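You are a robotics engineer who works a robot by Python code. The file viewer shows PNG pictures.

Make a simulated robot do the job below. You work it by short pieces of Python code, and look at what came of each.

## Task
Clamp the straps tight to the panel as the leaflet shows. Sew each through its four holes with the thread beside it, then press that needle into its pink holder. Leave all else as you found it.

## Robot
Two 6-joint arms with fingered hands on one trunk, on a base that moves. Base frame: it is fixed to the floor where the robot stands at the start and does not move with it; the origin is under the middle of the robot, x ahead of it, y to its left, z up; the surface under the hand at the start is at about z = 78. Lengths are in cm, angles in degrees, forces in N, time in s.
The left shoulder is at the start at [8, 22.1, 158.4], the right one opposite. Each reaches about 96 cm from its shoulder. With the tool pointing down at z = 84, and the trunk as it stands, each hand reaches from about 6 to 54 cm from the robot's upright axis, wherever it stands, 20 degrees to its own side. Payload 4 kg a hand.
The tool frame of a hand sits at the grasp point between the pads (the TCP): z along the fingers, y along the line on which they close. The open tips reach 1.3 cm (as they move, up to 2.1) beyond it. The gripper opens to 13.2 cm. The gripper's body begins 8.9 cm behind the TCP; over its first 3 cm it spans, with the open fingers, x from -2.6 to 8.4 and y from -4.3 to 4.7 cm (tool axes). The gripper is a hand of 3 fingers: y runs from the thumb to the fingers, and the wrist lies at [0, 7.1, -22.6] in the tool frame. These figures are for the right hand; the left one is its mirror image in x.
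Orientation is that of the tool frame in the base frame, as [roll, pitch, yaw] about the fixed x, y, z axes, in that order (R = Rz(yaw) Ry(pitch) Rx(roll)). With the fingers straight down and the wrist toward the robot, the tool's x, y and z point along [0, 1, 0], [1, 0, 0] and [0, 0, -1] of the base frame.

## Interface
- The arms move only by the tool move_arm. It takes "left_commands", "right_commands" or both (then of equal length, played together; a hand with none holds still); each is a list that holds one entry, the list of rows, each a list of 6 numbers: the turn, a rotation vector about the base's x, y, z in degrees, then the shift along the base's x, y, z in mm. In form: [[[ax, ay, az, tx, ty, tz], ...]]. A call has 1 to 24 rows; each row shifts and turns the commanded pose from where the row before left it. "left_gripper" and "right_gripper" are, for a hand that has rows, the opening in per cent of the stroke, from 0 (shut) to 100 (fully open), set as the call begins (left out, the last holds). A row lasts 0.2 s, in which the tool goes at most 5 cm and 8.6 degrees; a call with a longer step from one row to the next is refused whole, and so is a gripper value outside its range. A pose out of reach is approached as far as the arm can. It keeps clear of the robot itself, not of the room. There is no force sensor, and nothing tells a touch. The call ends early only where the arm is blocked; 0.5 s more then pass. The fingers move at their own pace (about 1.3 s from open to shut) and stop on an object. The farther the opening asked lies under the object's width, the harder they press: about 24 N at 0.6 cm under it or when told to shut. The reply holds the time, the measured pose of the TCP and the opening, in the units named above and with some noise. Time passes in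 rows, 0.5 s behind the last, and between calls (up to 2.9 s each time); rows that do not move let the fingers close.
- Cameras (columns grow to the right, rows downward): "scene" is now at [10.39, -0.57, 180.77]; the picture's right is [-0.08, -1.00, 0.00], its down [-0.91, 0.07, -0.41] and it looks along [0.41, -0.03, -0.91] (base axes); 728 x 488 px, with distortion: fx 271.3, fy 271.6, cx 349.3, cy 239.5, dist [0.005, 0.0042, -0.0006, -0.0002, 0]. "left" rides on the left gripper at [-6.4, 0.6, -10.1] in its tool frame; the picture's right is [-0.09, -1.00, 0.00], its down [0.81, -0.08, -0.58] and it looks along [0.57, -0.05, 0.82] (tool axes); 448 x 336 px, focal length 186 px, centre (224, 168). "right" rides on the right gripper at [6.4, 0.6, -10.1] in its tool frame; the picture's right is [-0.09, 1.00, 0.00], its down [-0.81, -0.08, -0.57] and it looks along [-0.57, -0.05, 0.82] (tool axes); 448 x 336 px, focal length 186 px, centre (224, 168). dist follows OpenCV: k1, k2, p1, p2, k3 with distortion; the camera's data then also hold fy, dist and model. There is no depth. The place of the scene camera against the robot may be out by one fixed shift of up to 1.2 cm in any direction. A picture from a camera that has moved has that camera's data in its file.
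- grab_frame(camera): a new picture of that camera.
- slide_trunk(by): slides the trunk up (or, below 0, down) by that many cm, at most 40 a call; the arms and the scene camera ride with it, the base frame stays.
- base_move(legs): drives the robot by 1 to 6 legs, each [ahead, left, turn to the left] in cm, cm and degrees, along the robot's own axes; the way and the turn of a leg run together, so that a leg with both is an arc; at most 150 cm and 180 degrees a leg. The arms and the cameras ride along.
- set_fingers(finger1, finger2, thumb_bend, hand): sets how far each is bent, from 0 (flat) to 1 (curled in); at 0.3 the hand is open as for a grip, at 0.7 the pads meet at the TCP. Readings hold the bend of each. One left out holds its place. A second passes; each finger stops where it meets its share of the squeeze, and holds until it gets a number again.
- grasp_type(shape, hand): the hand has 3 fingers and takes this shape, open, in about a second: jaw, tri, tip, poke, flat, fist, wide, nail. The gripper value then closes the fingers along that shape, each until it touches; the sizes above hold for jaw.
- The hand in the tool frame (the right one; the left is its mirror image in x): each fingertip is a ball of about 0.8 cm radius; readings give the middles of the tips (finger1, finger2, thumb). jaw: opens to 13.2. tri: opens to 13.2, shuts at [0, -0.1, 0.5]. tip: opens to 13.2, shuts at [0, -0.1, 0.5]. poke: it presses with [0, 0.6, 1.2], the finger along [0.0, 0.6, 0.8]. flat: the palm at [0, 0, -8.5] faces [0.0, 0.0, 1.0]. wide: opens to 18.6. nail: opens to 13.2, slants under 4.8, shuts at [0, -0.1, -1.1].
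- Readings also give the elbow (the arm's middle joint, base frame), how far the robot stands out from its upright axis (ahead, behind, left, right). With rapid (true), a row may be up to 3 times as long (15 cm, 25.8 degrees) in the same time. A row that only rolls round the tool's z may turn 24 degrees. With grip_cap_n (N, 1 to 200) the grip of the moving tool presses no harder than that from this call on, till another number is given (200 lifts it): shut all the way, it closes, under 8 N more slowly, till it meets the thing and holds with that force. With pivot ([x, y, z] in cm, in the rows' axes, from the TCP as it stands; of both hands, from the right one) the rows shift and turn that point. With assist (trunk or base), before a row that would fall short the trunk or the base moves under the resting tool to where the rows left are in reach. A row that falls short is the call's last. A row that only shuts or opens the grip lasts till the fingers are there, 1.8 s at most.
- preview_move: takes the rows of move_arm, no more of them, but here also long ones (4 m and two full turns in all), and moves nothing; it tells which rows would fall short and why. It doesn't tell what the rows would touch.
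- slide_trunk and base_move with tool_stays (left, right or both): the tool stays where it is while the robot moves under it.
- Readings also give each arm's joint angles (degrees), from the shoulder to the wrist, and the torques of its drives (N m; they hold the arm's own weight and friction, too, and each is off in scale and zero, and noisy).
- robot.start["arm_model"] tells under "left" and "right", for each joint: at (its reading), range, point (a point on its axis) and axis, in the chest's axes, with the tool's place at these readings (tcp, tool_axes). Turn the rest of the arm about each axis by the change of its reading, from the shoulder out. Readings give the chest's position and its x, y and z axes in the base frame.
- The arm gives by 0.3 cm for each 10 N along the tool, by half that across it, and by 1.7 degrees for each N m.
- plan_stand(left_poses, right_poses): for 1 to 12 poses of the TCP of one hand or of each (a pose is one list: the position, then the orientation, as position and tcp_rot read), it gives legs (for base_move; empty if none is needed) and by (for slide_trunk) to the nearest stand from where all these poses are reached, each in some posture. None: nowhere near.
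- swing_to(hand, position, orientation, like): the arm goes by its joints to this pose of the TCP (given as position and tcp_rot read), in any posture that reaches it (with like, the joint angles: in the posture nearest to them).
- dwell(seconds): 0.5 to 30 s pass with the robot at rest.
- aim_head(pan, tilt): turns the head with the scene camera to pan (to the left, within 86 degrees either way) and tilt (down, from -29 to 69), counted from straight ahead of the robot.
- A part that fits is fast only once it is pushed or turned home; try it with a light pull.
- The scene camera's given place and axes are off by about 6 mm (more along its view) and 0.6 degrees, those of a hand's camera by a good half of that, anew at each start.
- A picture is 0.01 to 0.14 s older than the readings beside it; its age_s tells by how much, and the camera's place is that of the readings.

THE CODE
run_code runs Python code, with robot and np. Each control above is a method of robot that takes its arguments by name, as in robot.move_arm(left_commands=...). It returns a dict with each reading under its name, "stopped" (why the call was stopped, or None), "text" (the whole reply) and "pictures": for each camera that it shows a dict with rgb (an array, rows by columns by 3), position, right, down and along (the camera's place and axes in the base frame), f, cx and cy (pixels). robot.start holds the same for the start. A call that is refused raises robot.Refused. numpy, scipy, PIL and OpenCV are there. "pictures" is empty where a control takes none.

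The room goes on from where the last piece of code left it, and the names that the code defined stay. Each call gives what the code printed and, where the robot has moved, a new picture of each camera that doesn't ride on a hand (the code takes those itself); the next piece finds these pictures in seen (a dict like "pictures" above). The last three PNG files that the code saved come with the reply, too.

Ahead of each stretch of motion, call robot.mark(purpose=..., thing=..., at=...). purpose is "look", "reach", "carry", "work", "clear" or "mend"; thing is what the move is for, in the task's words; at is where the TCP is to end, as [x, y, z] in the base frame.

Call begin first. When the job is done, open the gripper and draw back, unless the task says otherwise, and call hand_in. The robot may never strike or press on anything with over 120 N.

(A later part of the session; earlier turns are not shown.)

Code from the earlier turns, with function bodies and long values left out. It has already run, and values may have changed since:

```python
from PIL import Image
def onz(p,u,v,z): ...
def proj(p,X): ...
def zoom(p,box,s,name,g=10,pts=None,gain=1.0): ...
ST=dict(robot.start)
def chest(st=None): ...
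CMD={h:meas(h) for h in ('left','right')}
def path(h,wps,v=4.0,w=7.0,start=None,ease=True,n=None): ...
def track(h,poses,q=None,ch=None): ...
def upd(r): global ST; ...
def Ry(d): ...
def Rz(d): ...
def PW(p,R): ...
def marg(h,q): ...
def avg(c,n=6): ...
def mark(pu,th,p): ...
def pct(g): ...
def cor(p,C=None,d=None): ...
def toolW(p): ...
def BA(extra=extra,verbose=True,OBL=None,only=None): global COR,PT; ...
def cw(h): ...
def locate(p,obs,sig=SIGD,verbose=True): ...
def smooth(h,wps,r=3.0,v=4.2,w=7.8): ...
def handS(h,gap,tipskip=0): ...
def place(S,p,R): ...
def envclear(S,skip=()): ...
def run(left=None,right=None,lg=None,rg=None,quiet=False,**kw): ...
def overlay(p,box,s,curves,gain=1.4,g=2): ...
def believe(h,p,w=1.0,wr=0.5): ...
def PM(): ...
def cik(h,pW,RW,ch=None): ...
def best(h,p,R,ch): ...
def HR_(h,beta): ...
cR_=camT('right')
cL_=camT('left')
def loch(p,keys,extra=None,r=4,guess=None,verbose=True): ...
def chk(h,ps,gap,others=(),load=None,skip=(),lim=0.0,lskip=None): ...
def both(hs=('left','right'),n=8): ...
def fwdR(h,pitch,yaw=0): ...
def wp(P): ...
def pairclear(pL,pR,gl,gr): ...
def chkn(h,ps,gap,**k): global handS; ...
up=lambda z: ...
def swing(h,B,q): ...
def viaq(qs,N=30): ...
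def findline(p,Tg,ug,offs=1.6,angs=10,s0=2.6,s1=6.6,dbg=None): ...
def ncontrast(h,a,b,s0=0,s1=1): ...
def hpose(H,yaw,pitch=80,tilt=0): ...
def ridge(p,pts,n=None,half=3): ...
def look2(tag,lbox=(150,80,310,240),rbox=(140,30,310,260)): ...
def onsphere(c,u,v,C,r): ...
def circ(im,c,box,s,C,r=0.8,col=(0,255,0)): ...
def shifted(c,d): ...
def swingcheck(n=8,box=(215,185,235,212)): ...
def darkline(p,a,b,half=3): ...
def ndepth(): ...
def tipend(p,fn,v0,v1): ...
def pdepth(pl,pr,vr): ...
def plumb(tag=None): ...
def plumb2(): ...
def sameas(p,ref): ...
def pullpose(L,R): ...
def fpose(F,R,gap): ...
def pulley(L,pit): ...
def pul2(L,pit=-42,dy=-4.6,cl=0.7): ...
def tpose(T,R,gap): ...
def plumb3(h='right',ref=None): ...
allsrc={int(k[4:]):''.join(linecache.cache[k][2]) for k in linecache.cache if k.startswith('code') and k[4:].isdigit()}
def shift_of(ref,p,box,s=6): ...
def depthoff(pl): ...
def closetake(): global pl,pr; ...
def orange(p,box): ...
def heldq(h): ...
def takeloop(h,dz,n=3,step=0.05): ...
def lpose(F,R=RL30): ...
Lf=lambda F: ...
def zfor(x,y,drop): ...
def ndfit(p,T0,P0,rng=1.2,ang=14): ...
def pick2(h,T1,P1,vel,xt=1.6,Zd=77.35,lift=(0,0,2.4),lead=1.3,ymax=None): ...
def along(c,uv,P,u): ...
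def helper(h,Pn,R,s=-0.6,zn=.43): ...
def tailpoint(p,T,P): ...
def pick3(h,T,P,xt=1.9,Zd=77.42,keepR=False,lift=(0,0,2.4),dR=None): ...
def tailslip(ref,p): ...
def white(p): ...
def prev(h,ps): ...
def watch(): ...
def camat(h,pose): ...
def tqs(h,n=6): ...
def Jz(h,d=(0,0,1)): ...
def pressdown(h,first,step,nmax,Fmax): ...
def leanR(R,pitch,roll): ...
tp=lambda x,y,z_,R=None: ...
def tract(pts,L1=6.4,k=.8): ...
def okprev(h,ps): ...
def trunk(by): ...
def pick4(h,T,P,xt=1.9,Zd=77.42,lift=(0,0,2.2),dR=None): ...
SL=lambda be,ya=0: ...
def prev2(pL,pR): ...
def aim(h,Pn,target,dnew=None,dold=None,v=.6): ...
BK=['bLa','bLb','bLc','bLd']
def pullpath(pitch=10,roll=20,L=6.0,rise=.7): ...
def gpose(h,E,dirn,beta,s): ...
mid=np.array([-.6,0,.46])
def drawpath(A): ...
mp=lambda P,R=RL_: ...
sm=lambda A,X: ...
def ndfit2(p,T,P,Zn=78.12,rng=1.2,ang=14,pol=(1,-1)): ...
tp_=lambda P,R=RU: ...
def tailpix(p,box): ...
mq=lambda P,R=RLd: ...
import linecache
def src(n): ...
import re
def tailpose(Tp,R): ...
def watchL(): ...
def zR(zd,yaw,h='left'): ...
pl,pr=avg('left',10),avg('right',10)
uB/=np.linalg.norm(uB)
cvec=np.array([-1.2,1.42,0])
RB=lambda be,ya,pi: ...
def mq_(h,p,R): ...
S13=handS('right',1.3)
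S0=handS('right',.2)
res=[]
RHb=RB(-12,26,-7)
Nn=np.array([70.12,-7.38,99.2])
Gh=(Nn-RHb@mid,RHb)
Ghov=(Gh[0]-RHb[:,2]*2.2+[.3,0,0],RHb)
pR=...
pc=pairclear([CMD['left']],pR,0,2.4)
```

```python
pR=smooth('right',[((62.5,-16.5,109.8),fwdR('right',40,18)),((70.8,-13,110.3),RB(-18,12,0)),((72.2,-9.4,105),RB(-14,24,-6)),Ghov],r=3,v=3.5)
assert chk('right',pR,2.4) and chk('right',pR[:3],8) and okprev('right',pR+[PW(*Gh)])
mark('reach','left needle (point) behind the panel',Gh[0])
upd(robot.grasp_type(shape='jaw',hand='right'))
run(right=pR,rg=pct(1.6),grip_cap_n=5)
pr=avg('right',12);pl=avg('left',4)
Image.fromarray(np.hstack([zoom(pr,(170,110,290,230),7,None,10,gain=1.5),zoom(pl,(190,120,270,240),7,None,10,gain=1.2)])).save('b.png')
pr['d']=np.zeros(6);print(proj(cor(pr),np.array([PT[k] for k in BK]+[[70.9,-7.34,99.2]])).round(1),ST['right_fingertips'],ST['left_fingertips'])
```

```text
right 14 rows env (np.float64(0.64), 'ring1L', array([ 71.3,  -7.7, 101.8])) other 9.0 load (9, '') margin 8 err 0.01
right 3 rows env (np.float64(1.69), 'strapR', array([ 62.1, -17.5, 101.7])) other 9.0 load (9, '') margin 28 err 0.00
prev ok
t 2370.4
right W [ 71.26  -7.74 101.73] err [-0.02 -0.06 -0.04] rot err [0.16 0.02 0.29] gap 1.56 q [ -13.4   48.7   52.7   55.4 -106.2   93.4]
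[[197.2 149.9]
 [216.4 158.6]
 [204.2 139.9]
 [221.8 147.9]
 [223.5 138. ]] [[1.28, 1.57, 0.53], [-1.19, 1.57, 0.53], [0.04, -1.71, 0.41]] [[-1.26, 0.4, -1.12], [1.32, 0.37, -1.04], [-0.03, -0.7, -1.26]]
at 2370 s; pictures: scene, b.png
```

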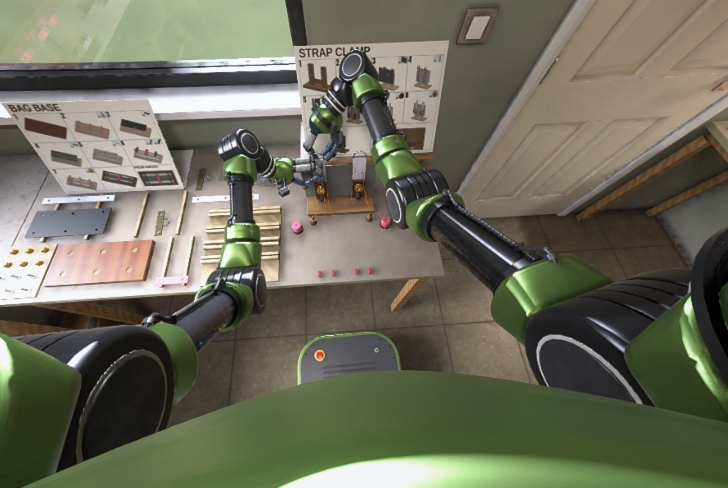

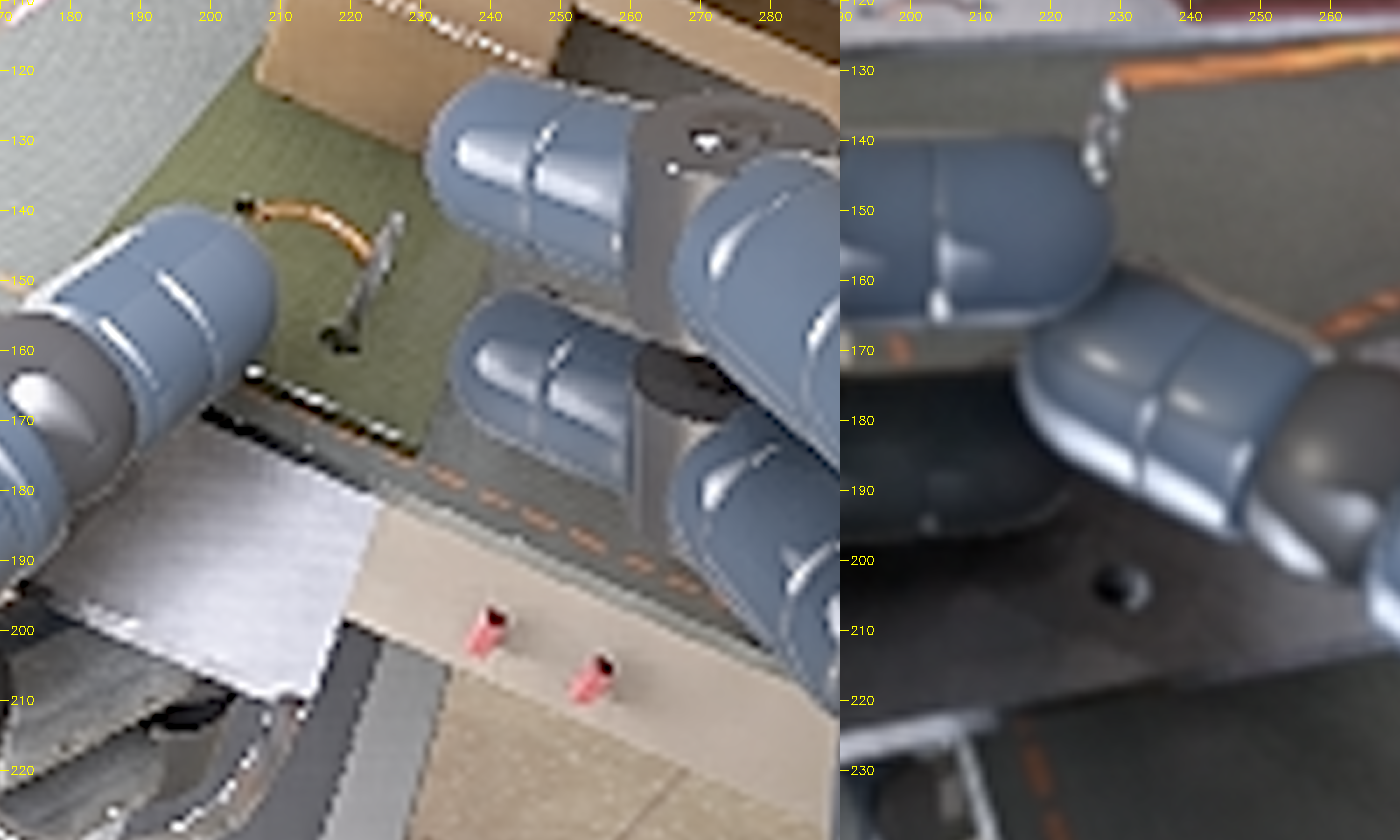

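```python
locate(pr,{'bLb':(218.3,158.5),'bLc':(205.2,139.6),'bLd':(223,147.6)});cr=cor(pr);t,R=toolW(pr);print(t,cw('right')[0])
for zz in (99.05,99.2,99.35): print(onz(cr,227,140.3,zz).round(2),onz(cr,220,157,zz).round(2))
tl,Rl=toolW(pl);T_=[ (tl+Rl@onz(cL_,228.6,131.3,zz)).round(2) for zz in (-.27,)];print('tail',T_,Rl[:,0])
Image.fromarray(zoom(pr,(200,130,240,170),20,None,5,gain=1.3)).save('b.png')
```

```text
locate [-0.05  0.1   0.03  0.01  0.02 -0.01] res px [-0.6 -0.1  0.2  0.1  0.   0.1]
[ 71.21  -7.64 101.76] [ 71.28  -7.68 101.77]
[70.68 -7.56 99.05] [68.86 -7.58 99.05]
[70.77 -7.57 99.2 ] [68.97 -7.59 99.2 ]
[70.86 -7.57 99.35] [69.09 -7.59 99.35]
tail [array([63.7 , -7.79, 99.18])] [1.   0.06 0.02]
at 2370 s; pictures: b.png
```

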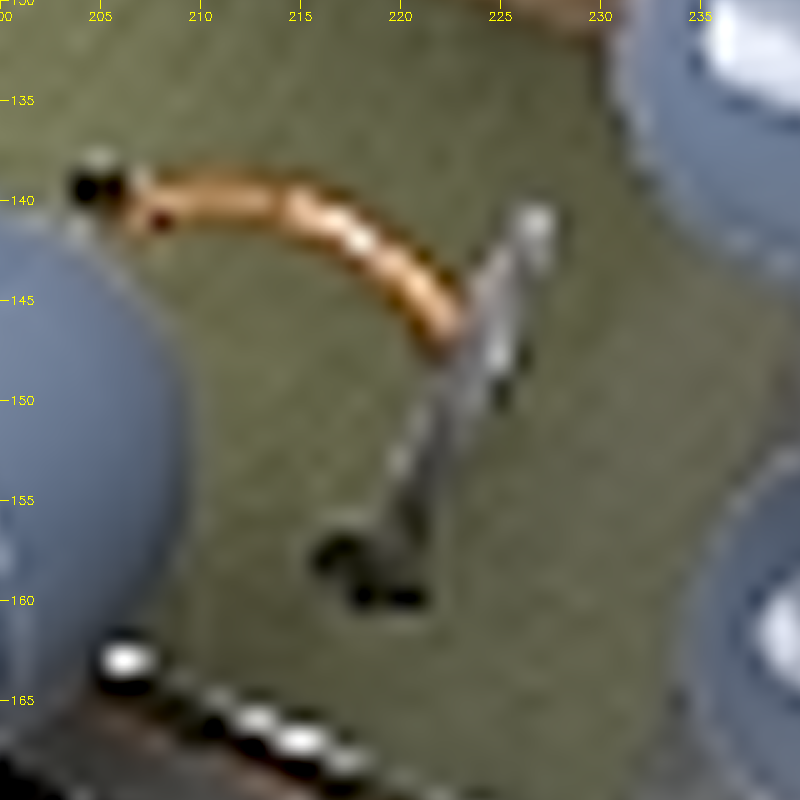

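```python
believe('right',pr)
Nn=np.array([70.03,-7.58,99.25]);Gh=(Nn-RHb@mid,RHb);print(Gh[0],envclear(place(handS('right',1.3),*Gh)),envclear(place(handS('right',0.2),*Gh)))
ps=smooth('right',[(Gh[0]-RHb[:,2]*0.9+[.08,0,0],RHb),Gh],r=.4,v=.8);assert chk('right',ps,1.4,lim=-.05) and okprev('right',ps)
run(right=ps,rg=pct(1.25))
pr=avg('right',12);pr['d']=np.zeros(6);cr=cor(pr);t,R=toolW(pr);print(R.T@(Nn-t),ST['right_fingertips'])
im=overlay(pr,(180,120,270,210),9,[(proj(cr,np.array([PT[k] for k in BK]+[[70.8,-7.57,99.25],Nn])),(0,255,0)),(proj(cR_,np.array([mid])),(255,0,0))],g=10);Image.fromarray(im).save('b.png')
```

```text
[70.63 -7.42 99.69] (np.float64(0.013205770012723272), 'strapL') (np.float64(0.07599552312858537), 'strapL')
right 4 rows env (np.float64(0.01), 'strapL', array([70.6, -7.4, 99.7])) other 9.0 load (9, '') margin 10 err 0.01
prev ok
t 2371.8
right W [70.54 -7.44 99.7 ] err [-0.08 -0.02  0.02] rot err [0.06 0.02 0.07] gap 1.17 q [ -13.8   47.1   52.3   54.9 -104.6   91.9]
[-0.51  0.02  0.47] [[1.21, 1.31, 0.48], [-1.14, 1.41, 0.55], [-0.04, -1.46, 0.39]]
at 2372 s; pictures: scene, b.png
```

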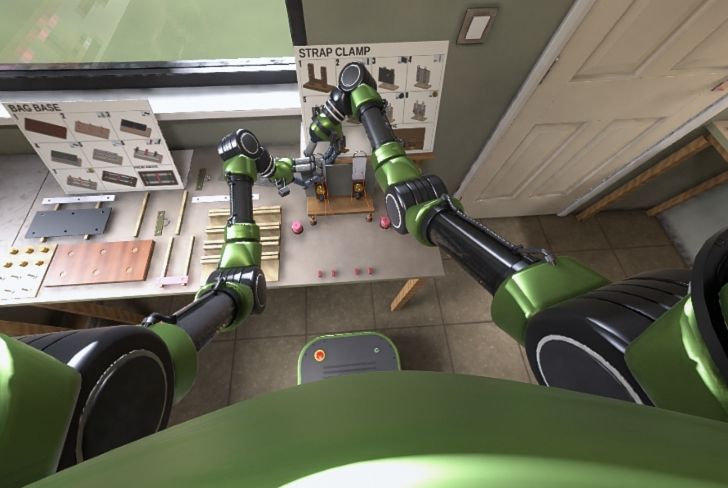

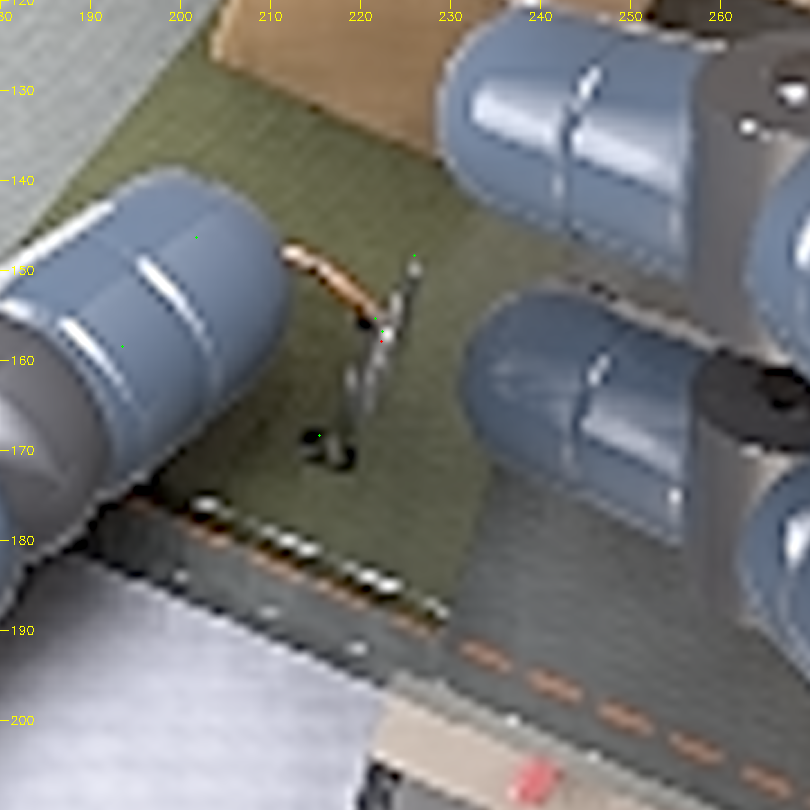

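```python
G,Rc=cw('right');Pp=G+Rc@mid
xs=np.cumsum([0,0.15,0.35,0.55,0.65,0.7,0.7,0.65,.55,.5,.5,.5,.5]);print(xs[-1])
def pp(x):
    f=x/6.3;g=min(1,x/3.6);R=RB(-12-3*f,26+14*g,-7+15*f);return PW(Pp+np.array([1,.04,-.005])*x+[0,.1*min(1,x/1.2),0]-R@mid,R)
pR=[pp(x) for x in xs];pl0,Rl0=cw('left')
pL=[PW(pl0+np.array([-.25,1,.3])*s,Rl0) for s in (0,0,0,0.1,.5,1.2,2,2.7,3.2,3.5)]
print(track('right',pR)[0][-1].round(0))
assert chk('right',pR,0.3,lim=-.05) and chkn('left',pL,2.2,lim=-.15) and prev2(pL,pR)
mark('work','draw the left needle out behind the panel',wp(pR[-1])[0])
run(right=[PW(G+[0.01,0,0],Rc),PW(G,Rc)],rg=0,grip_cap_n=5,quiet=True);print(ST['right_fingertips'])
p0_=avg('right',3);F=np.array(ST['right_fingertips']);print(np.linalg.norm(F[1]-F[2]))
Image.fromarray(zoom(p0_,(180,120,270,210),9,None,10,gain=1.4)).save('a.png')
```

```text
6.300000000000001
[ -13.   54.   39.   48. -101.   63.]
right 13 rows env (np.float64(0.07), 'strapL', array([70.6, -7.4, 99.7])) other 9.0 load (9, '') margin 10 err 0.01
left 10 rows env (np.float64(0.15), 'strapL', array([65.7, -8. , 99.5])) other 9.0 load (9, '') margin 10 err 0.01
prev2 True ['every row is in reach']
[[1.18, 0.39, 0.37], [-1.2, 0.58, 0.51], [-0.03, -0.6, 0.35]]
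1.669401090211696
at 2373 s; pictures: scene, a.png
```

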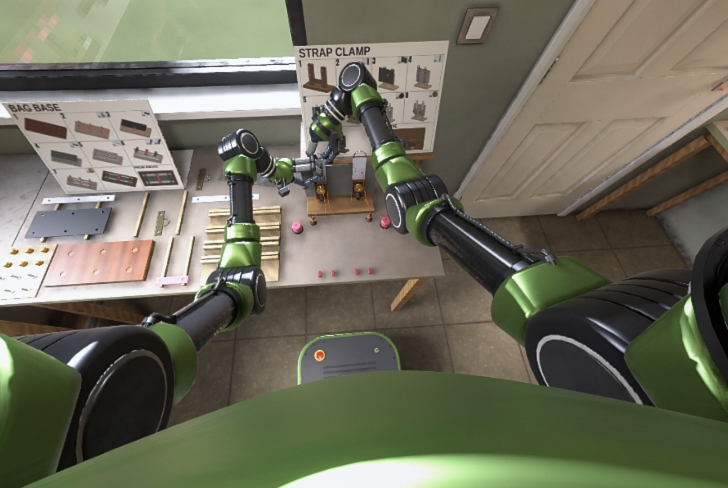

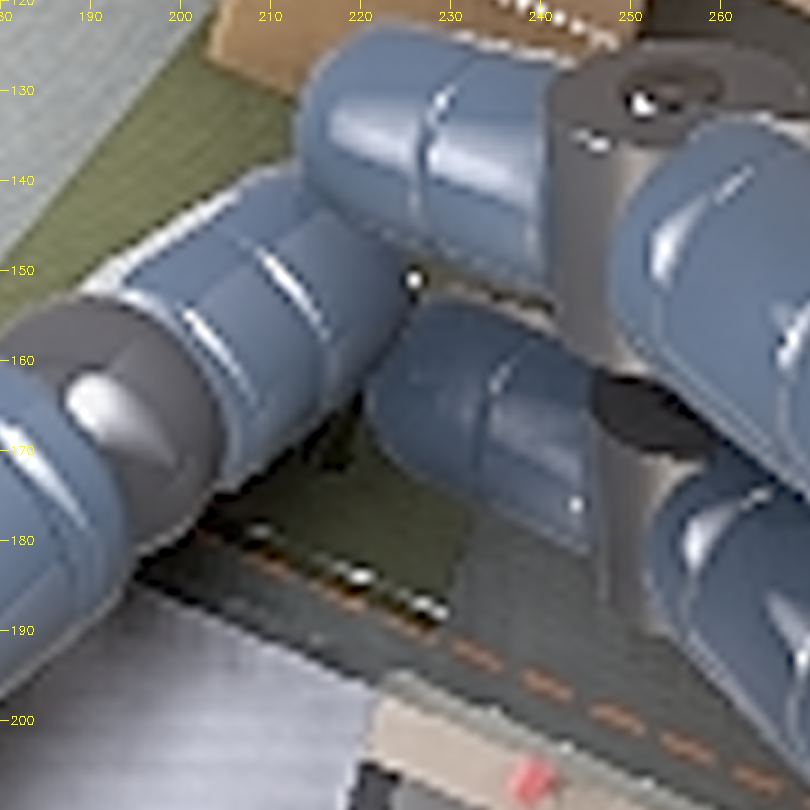

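```python
run(left=pL[:8],right=pR[:8],lg=pct(2.2),grip_cap_n=5,quiet=True);print(ST['right_fingertips'])
pl,pr=both(n=3)
a=zoom(pr,(170,120,270,220),8,None,10,gain=1.4);b=zoom(pl,(170,110,300,240),6.16,None,10,gain=1.3);Image.fromarray(np.hstack([a,b[:800]])).save('a.png')
```

```text
[[1.25, 0.35, 0.41], [-1.21, 0.35, 0.37], [0.0, -0.41, 0.3]]
at 2376 s; pictures: scene, a.png
```

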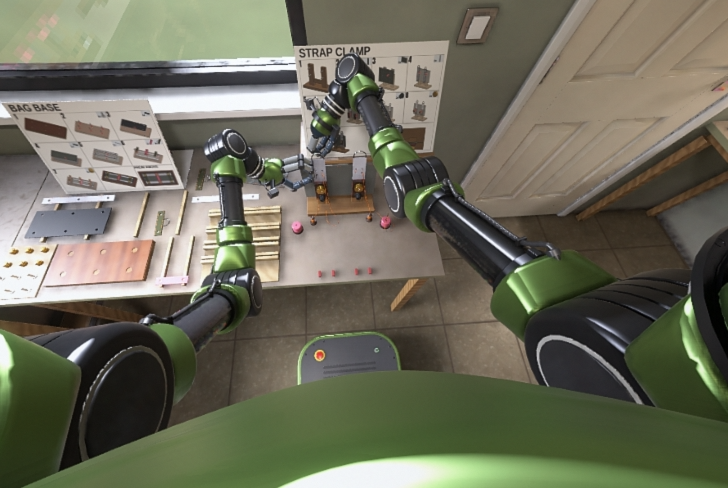

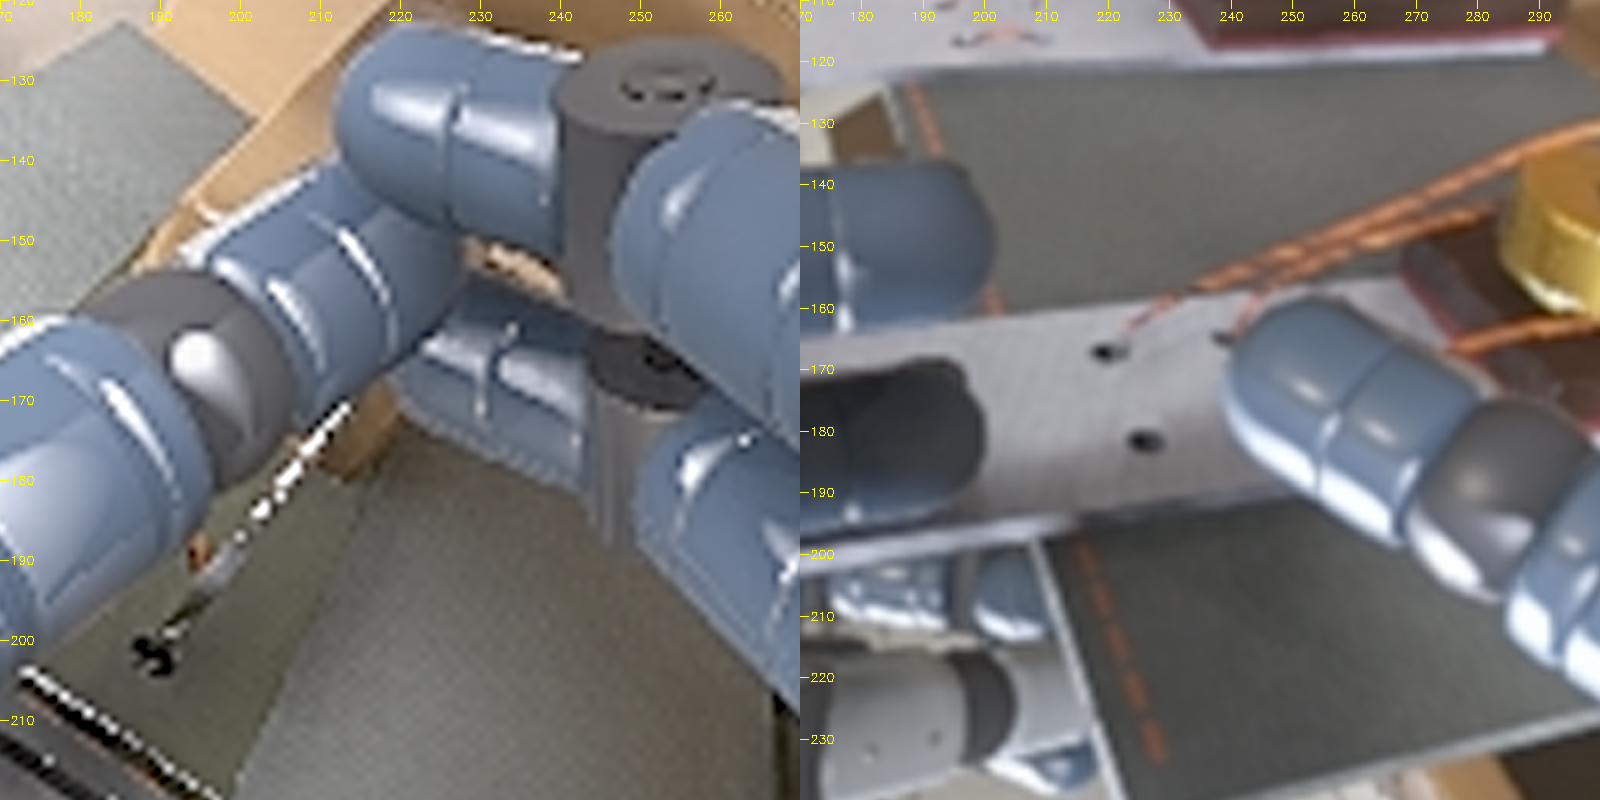

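```python
run(left=pL[8:],right=[pp(x) for x in (4.05,4.4,4.75,5.1,5.5,5.9,6.3)],grip_cap_n=5,quiet=True);print(ST['right_fingertips'])
pl,pr=both(n=3)
a=zoom(pr,(150,130,270,250),6.67,None,10,gain=1.4);b=zoom(pl,(170,110,300,240),6.16,None,10,gain=1.3);Image.fromarray(np.hstack([a[:800],b[:800]])).save('a.png')
```

```text
[[1.25, 0.35, 0.41], [-1.21, 0.35, 0.37], [0.0, -0.41, 0.3]]
at 2378 s; pictures: scene, a.png
```

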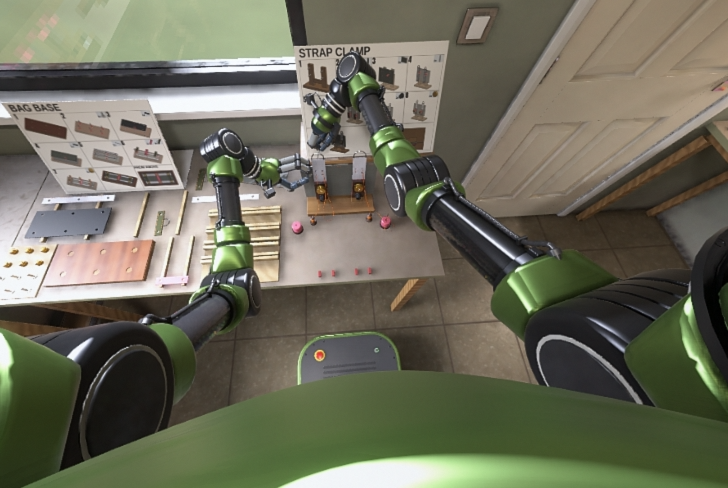

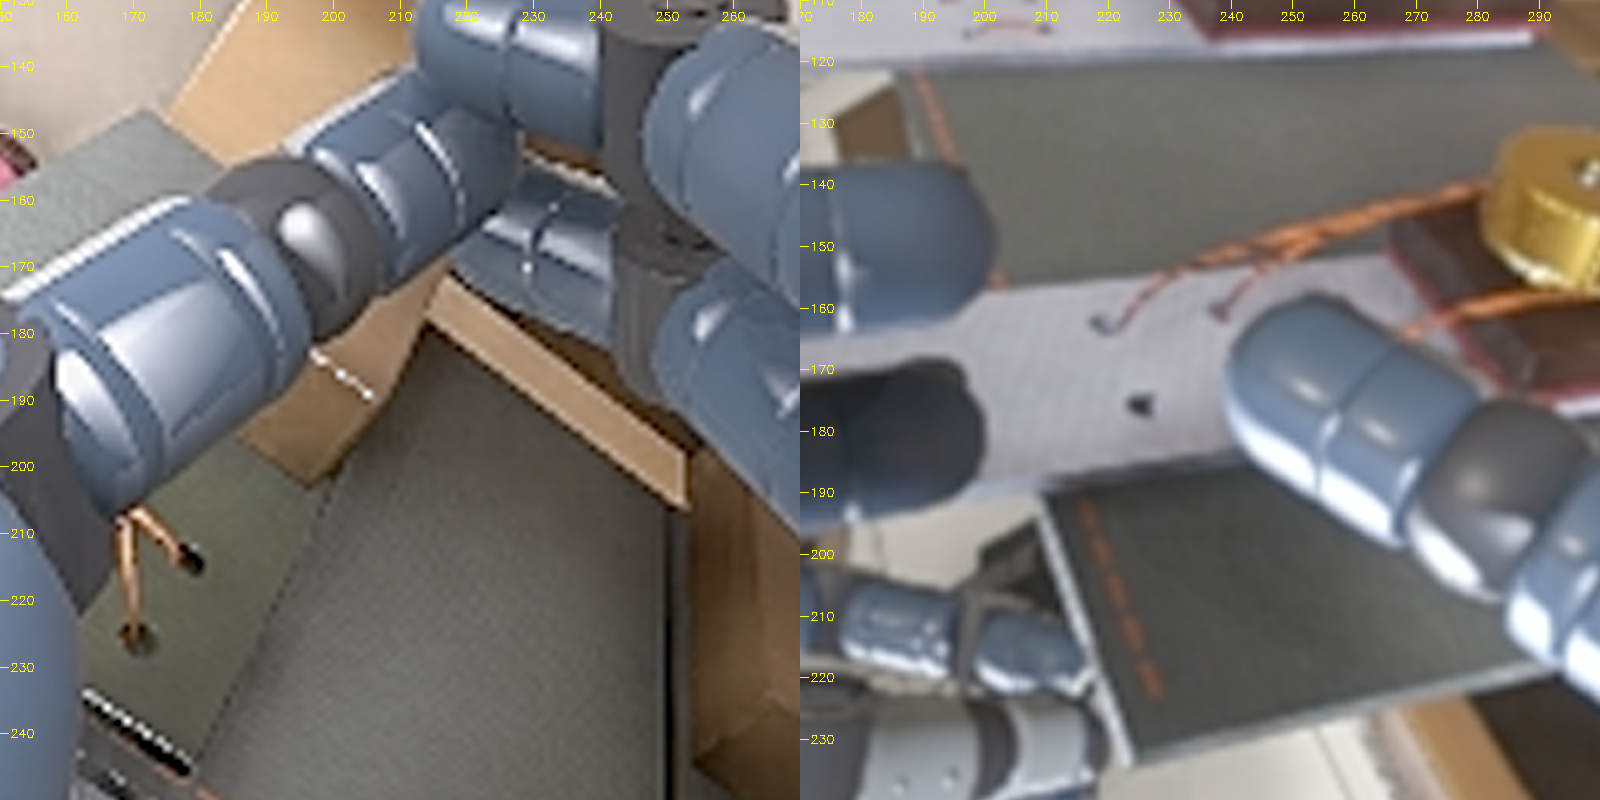

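```python
pl,pr=both(n=8)
Image.fromarray(np.hstack([zoom(pl,(0,0,448,336),2,None,20),zoom(pr,(0,0,448,336),2,None,20)])).save('b.png')
Image.fromarray(zoom(pr,(100,90,260,250),6,None,10,gain=1.4)).save('a.png')
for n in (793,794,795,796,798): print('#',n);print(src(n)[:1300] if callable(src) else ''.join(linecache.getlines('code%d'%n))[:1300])
```

```text
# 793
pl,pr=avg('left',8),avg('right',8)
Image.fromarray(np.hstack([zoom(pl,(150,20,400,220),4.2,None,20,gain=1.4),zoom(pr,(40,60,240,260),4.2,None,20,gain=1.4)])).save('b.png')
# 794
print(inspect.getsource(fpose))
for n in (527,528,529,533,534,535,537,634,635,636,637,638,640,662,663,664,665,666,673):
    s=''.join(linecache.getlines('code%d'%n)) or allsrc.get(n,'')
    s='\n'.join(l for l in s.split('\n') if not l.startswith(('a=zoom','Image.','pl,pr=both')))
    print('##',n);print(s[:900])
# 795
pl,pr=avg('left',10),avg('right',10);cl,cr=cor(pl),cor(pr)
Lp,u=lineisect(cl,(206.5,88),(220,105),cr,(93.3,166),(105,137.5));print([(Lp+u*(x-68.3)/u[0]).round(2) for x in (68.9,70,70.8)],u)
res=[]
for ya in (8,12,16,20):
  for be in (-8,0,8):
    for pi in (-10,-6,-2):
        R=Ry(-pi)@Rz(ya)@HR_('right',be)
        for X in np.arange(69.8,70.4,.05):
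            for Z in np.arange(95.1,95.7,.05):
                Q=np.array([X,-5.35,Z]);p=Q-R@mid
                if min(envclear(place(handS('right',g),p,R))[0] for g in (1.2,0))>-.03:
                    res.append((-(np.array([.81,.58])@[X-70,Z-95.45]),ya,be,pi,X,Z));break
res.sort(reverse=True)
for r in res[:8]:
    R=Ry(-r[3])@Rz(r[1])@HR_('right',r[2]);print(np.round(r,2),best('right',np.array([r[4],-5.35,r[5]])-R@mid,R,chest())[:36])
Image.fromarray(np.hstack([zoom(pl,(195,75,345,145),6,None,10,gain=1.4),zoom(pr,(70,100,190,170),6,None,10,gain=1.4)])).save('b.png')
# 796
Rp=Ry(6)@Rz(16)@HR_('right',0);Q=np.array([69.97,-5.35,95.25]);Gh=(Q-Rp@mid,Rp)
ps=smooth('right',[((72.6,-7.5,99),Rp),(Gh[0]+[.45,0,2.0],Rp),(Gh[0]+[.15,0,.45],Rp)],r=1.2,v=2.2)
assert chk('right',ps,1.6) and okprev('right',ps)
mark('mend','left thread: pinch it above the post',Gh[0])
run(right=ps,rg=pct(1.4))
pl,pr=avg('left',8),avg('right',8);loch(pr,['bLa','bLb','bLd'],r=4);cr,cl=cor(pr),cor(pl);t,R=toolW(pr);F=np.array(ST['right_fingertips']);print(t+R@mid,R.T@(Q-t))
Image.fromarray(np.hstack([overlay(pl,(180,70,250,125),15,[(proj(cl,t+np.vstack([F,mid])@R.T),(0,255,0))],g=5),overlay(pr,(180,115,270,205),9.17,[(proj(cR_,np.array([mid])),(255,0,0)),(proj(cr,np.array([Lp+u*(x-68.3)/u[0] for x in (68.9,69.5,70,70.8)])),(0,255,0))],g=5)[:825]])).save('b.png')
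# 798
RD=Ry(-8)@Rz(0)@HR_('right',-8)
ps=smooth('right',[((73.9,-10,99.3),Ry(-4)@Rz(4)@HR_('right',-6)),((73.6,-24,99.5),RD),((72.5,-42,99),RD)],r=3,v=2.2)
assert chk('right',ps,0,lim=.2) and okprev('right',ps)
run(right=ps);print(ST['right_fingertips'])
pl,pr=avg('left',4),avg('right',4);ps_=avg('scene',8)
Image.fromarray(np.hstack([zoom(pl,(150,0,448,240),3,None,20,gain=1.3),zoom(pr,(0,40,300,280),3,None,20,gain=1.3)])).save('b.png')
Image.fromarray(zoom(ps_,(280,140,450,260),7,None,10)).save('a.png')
at 2379 s; pictures: b.png, a.png
```

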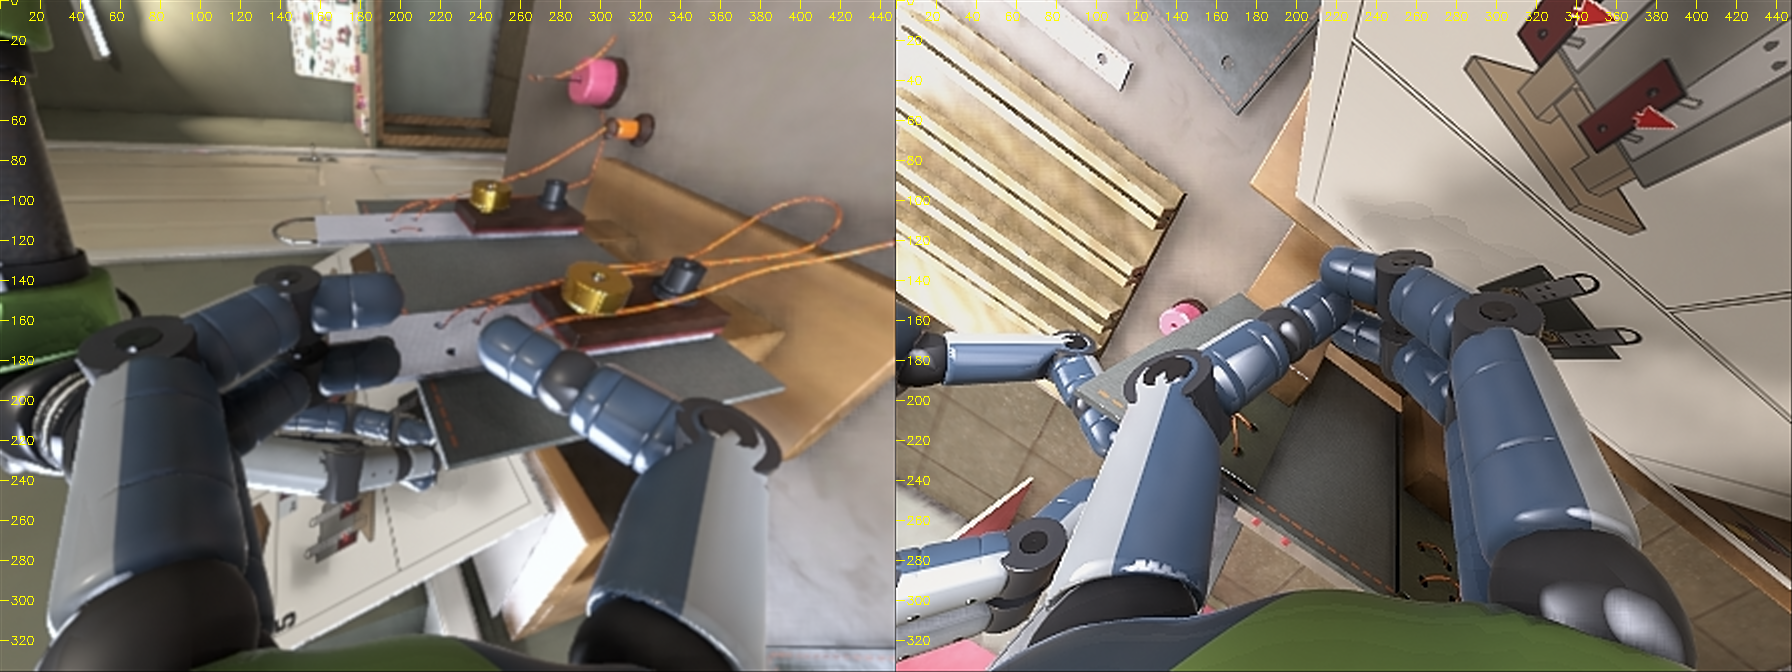

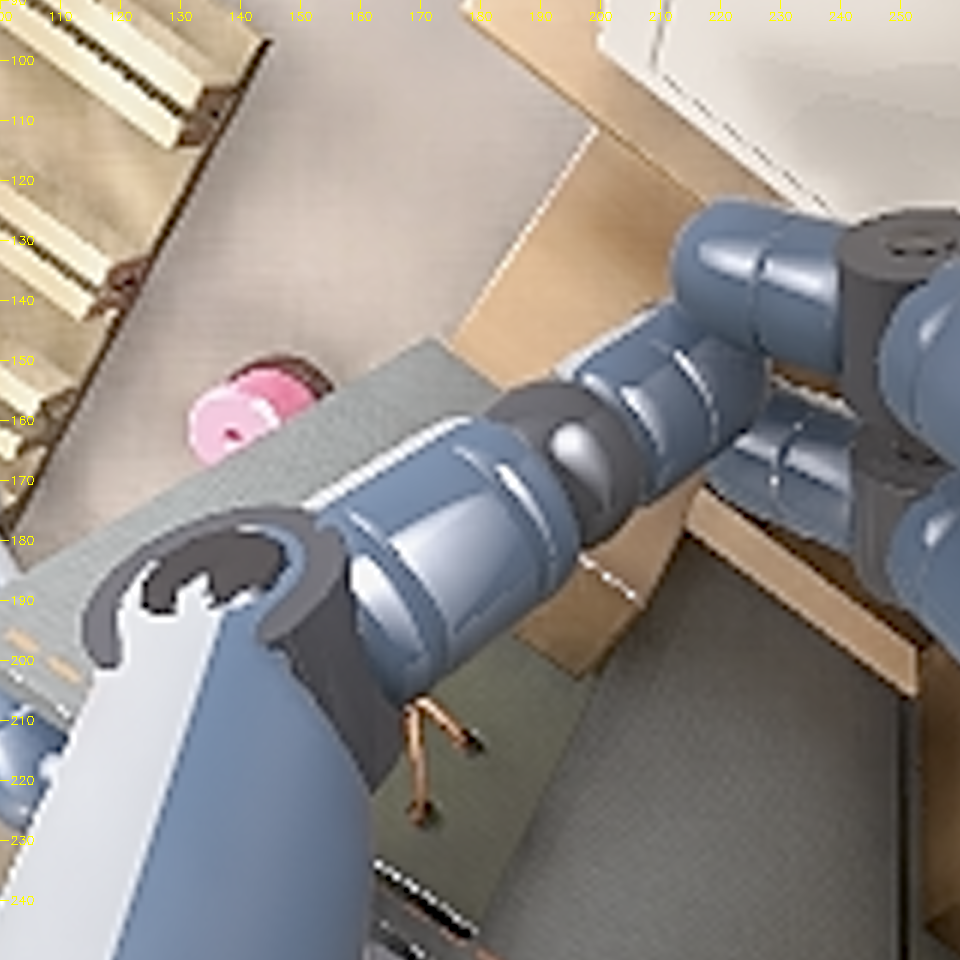

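```python
Rp=Ry(2)@Rz(14)@HR_('right',-4)
Gv=(np.array([73.0,-7.6,99.6])-Rp@mid,Rp)
ps=path('right',[PW(*Gv)],v=1.0,w=6);assert chk('right',ps,2.4) and okprev('right',ps)
mark('mend','left thread: pinch it behind the upper inner hole',[70.8,-7,96.5])
run(right=ps,rg=pct(2.4))
pr=avg('right',10)
Image.fromarray(zoom(pr,(150,70,290,220),6.5,None,10,gain=1.4)).save('a.png');pr['d']=np.zeros(6);print(proj(cor(pr),np.array([PT[k] for k in BK])).round(1).tolist())
```

```text
right 7 rows env (np.float64(1.54), 'leaf', array([76.6, -7. , 99.8])) other 9.0 load (9, '') margin 15 err 0.00
prev ok
t 2380.4
right W [ 73.64  -7.61 100.11] err [ 0.03 -0.12  0.08] rot err [-0.22 -0.24  0.19] gap 2.45 q [-15.8  49.4  51.7  44.6 -97.2 100.7]
[[192.0, 190.9], [212.5, 194.3], [196.1, 177.4], [215.0, 180.6]]
at 2380 s; pictures: scene, a.png
```

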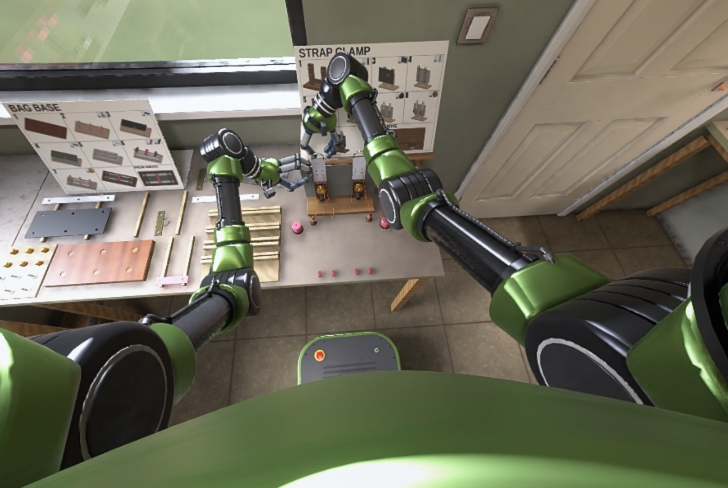

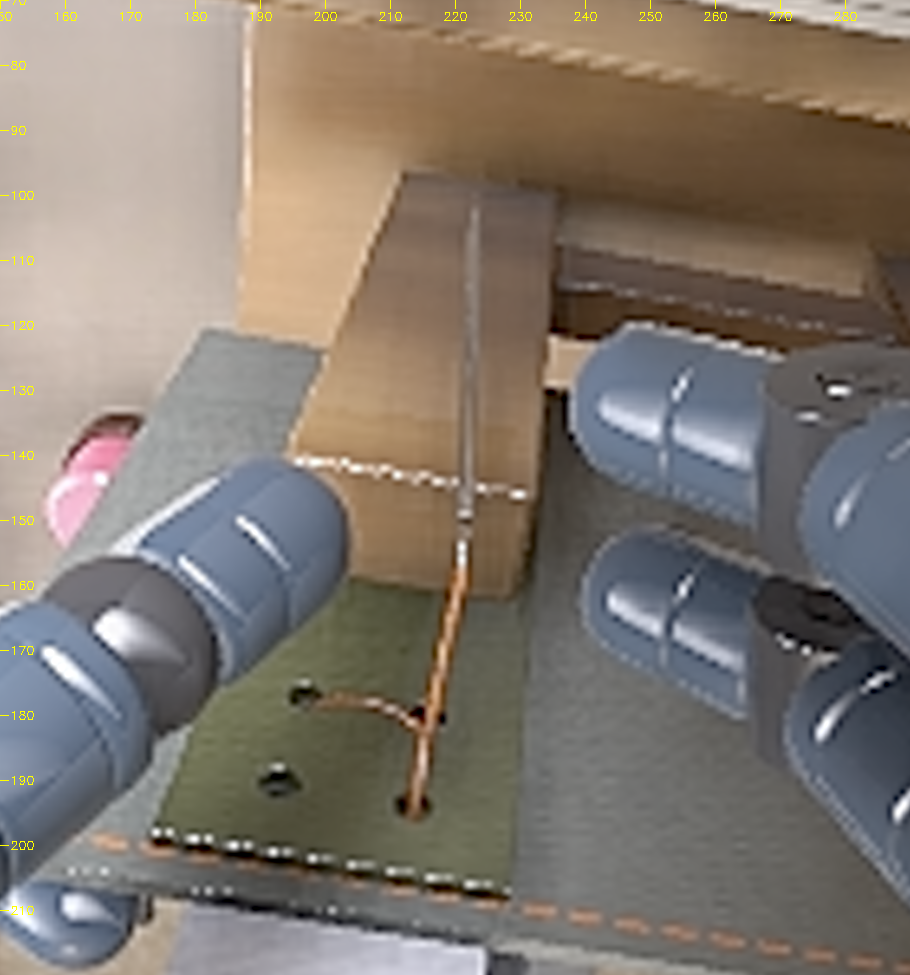

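```python
loch(pr,['bLa','bLb','bLc'],guess=[(192.7,190),(213.5,193.8),(196.7,176.7)]);cr=cor(pr)
E=onz(cr,221.7,144.5,94.35);print('edge',E)
def ray(c,u,v): X=onz(c,u,v,90);o=np.array(c['position']);return o,(X-o)/np.linalg.norm(X-o)
o,d1=ray(cr,221,156.5);_,d3=ray(cr,223,100)
for s in np.arange(13,18,.4):
    T=o+s*d1;u=(E+[.08,0,.04]-T);u/=np.linalg.norm(u);P=T+7.22*u;print(T.round(2),P.round(2),proj(cr,P).round(1),round(np.linalg.norm(T-PT['bLb']),2))
```

```text
locate [-0.03  0.07  0.04  0.01  0.02 -0.02] res px [-0.3  0.1  0.   0.1  0.1 -0. ]
edge [70.87 -7.46 94.35]
Traceback (most recent call last):
  File "code2", line 11, in onz
    d=ray(p,u,v); o=np.array(p['position'],float); return o+d*(z-o[2])/d[2]
  File "code865", line 3, in ray
    def ray(c,u,v): X=onz(c,u,v,90);o=np.array(c['position']);return o,(X-o)/np.linalg.norm(X-o)
                      ~~~^^^^^^^^^^
  File "code2", line 11, in onz
    d=ray(p,u,v); o=np.array(p['position'],float); return o+d*(z-o[2])/d[2]
  File "code865", line 3, in ray
    def ray(c,u,v): X=onz(c,u,v,90);o=np.array(c['position']);return o,(X-o)/np.linalg.norm(X-o)
                      ~~~^^^^^^^^^^
RecursionError: maximum recursion depth exceeded
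at 2380 s; pictures: none, as the robot has not moved
```

```python
import ast
defs=[]
for n in range(1,865):
    s=''.join(linecache.getlines('code%d'%n)) or allsrc.get(n,'')
    if 'def ray(' in s:
        for nd in ast.parse(s).body:
            if isinstance(nd,ast.FunctionDef) and nd.name=='ray': defs.append((n,ast.get_source_segment(s,nd)))
print([d[0] for d in defs]);print(defs[-1][1]);exec(defs[-1][1])
# names that this context may have shadowed
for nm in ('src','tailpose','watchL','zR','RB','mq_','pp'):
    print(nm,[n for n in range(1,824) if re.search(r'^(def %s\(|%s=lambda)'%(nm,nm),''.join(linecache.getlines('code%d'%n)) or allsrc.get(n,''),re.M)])
o_=np.array(cr['position']);d1=onz(cr,221,156.5,90)-o_;d1/=np.linalg.norm(d1)
for s in np.arange(14,18,.4):
    T=o_+s*d1;u=(E+[.08,0,.04]-T);u/=np.linalg.norm(u);P=T+7.22*u;print(T.round(2),P.round(2),proj(cr,P).round(1),round(np.linalg.norm(T-PT['bLb']),2))
```

```text
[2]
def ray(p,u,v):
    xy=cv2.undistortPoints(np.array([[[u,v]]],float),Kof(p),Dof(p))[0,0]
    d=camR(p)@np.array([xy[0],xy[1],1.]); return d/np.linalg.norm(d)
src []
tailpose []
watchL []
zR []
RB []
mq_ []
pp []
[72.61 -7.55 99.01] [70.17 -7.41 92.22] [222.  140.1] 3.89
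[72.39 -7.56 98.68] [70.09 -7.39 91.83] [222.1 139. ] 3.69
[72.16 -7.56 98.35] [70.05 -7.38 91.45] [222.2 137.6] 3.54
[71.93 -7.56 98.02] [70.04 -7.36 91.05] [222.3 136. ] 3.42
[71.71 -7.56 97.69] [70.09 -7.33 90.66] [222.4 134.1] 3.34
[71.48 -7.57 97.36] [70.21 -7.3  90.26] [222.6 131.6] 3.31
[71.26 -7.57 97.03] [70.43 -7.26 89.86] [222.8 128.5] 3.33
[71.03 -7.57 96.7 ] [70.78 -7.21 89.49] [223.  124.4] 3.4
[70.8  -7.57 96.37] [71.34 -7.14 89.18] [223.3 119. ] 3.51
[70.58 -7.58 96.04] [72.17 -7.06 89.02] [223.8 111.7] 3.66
at 2380 s; pictures: none, as the robot has not moved
```

```python
believe('right',pr)
Q=np.array([70.1,-7.56,96.3])
for pi,ya,be in ((6,16,0),(6,16,-8),(8,20,-8),(4,12,-8),(10,24,-8)):
    R_=Ry(pi)@Rz(ya)@HR_('right',be);G=(Q-R_@mid,R_);print(pi,ya,be,best('right',*G,chest())[:34],envclear(place(handS('right',1.4),*G)),envclear(place(handS('right',0),*G)))
Rp=Ry(6)@Rz(16)@HR_('right',-6);Gh=(Q-Rp@mid,Rp)
ps=smooth('right',[(Gh[0]+[.9,0,1.4],Rp),Gh],r=.7,v=.9)
assert chk('right',ps,1.6,lim=-.02) and okprev('right',ps)
run(right=ps,rg=pct(1.4))
pr=avg('right',10);loch(pr,['bLb'],r=4);cr=cor(pr);t,R=toolW(pr);print(t+R@mid,R.T@(Q-t),ST['right_fingertips'])
Image.fromarray(overlay(pr,(180,105,270,215),8.5,[(proj(cR_,np.array([mid])),(255,0,0)),(proj(cr,np.array([PT[k] for k in BK]+[[70.33,-7.58,95.68],E])),(0,255,0))],g=5)).save('b.png')
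```

```text
6 16 0 [-17, 48, 48, 42, -97, 99] m17 | [ (np.float64(0.30133971220620603), 'panelJ') (np.float64(0.19909640460489864), 'stripL')
6 16 -8 [-15, 48, 46, 50, -97, 97] m18 | [ (np.float64(0.37636636890462327), 'stripL') (np.float64(0.1842371485353851), 'stripL')
8 20 -8 [-15, 52, 37, 51, -98, 92] m16 | [ (np.float64(0.2834553895402483), 'stripL') (np.float64(0.2471139410203136), 'stripL')
4 12 -8 [-15, 44, 53, 49, -95, 101] m20 |  (np.float64(0.2711907014417625), 'stripL') (np.float64(0.12303862501364615), 'stripL')
10 24 -8 [-14, 59, 23, 51, -98, 85] m17 | [ (np.float64(0.1824577991905667), 'stripL') (np.float64(0.2535164360265447), 'stripL')
right 7 rows env (np.float64(0.36), 'stripL', array([70.7, -7.4, 96.7])) other 9.0 load (9, '') margin 18 err 0.01
prev ok
t 2385.2
right W [70.84 -7.48 96.74] err [ 0.11 -0.04  0.04] rot err [-0.22  0.01 -0.06] gap 1.39 q [-15.5  46.8  49.7  48.1 -97.8  99.2]
locate [-0.01 -0.01  0.01  0.    0.    0.  ] res px [0. 0.]
[70.2  -7.61 96.35] [-0.68 -0.07  0.53] [[1.19, 1.4, 0.53], [-1.2, 1.45, 0.53], [0.0, -1.66, 0.38]]
at 2385 s; pictures: scene, b.png
```

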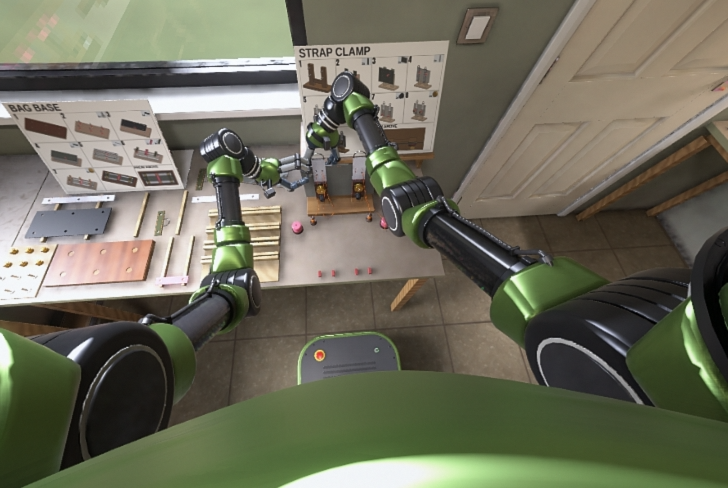

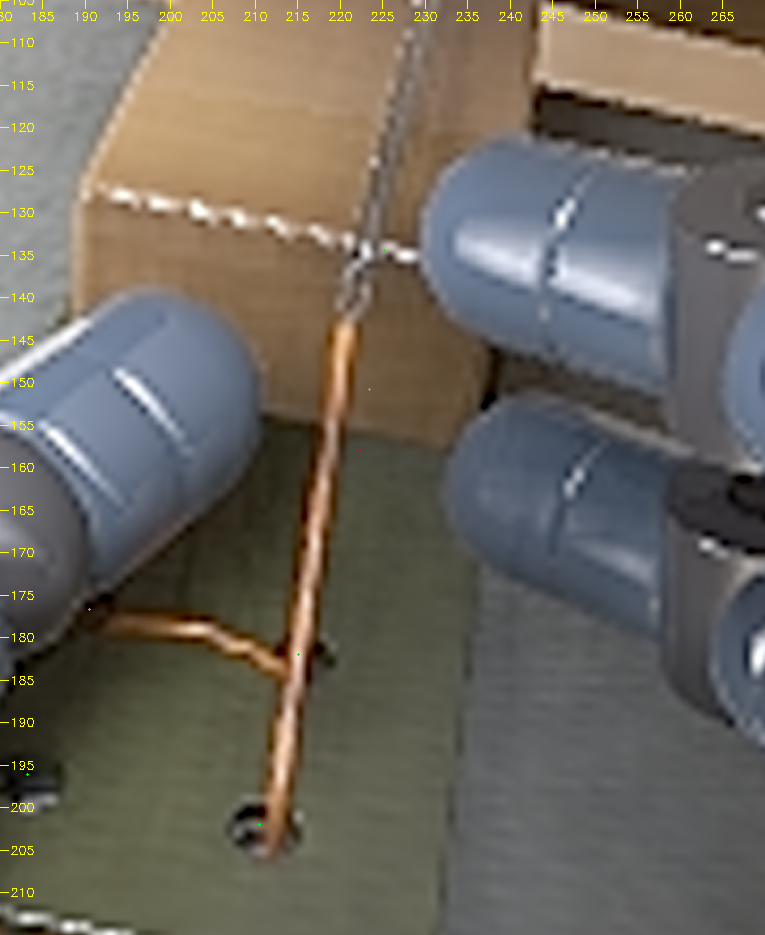

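```python
G,Rc=cw('right');G=G-Rc[:,1]*.2+[-.04,0,0]
run(right=[PW(G,Rc)],quiet=True)
run(right=[PW(G+[0.01,0,0],Rc),PW(G,Rc)],rg=0,grip_cap_n=7,quiet=True);print(ST['right_fingertips']);p0=avg('right',1)
ps=smooth('right',[(G+[.7,0,.7],Rc),(G+[2.8,-1.5,2.3],Ry(-6)@Rz(-8)@Rc)],r=.5,v=.9);assert chk('right',ps,0,lim=-.2)
mark('work','draw the left thread through the upper inner hole',[73,-40,99])
run(right=ps,quiet=True);print(ST['right_fingertips'])
pl,pr=avg('left',3),avg('right',3)
Image.fromarray(np.hstack([zoom(p0,(170,90,280,230),5,None,10,gain=1.3),zoom(pr,(150,90,280,230),5,None,10,gain=1.3)])).save('b.png')
Image.fromarray(zoom(pl,(200,70,448,200),5,None,20,gain=1.3)).save('a.png')
```

```text
[[1.22, 0.39, 0.45], [-1.15, 0.51, 0.52], [0.0, -0.35, 0.35]]
right 6 rows env (np.float64(0.24), 'stripL', array([70.8, -7.2, 96.9])) other 9.0 load (9, '') margin 18 err 0.01
[[1.22, 0.39, 0.45], [-1.2, 0.38, 0.34], [0.0, -0.35, 0.35]]
at 2392 s; pictures: scene, b.png, a.png
```

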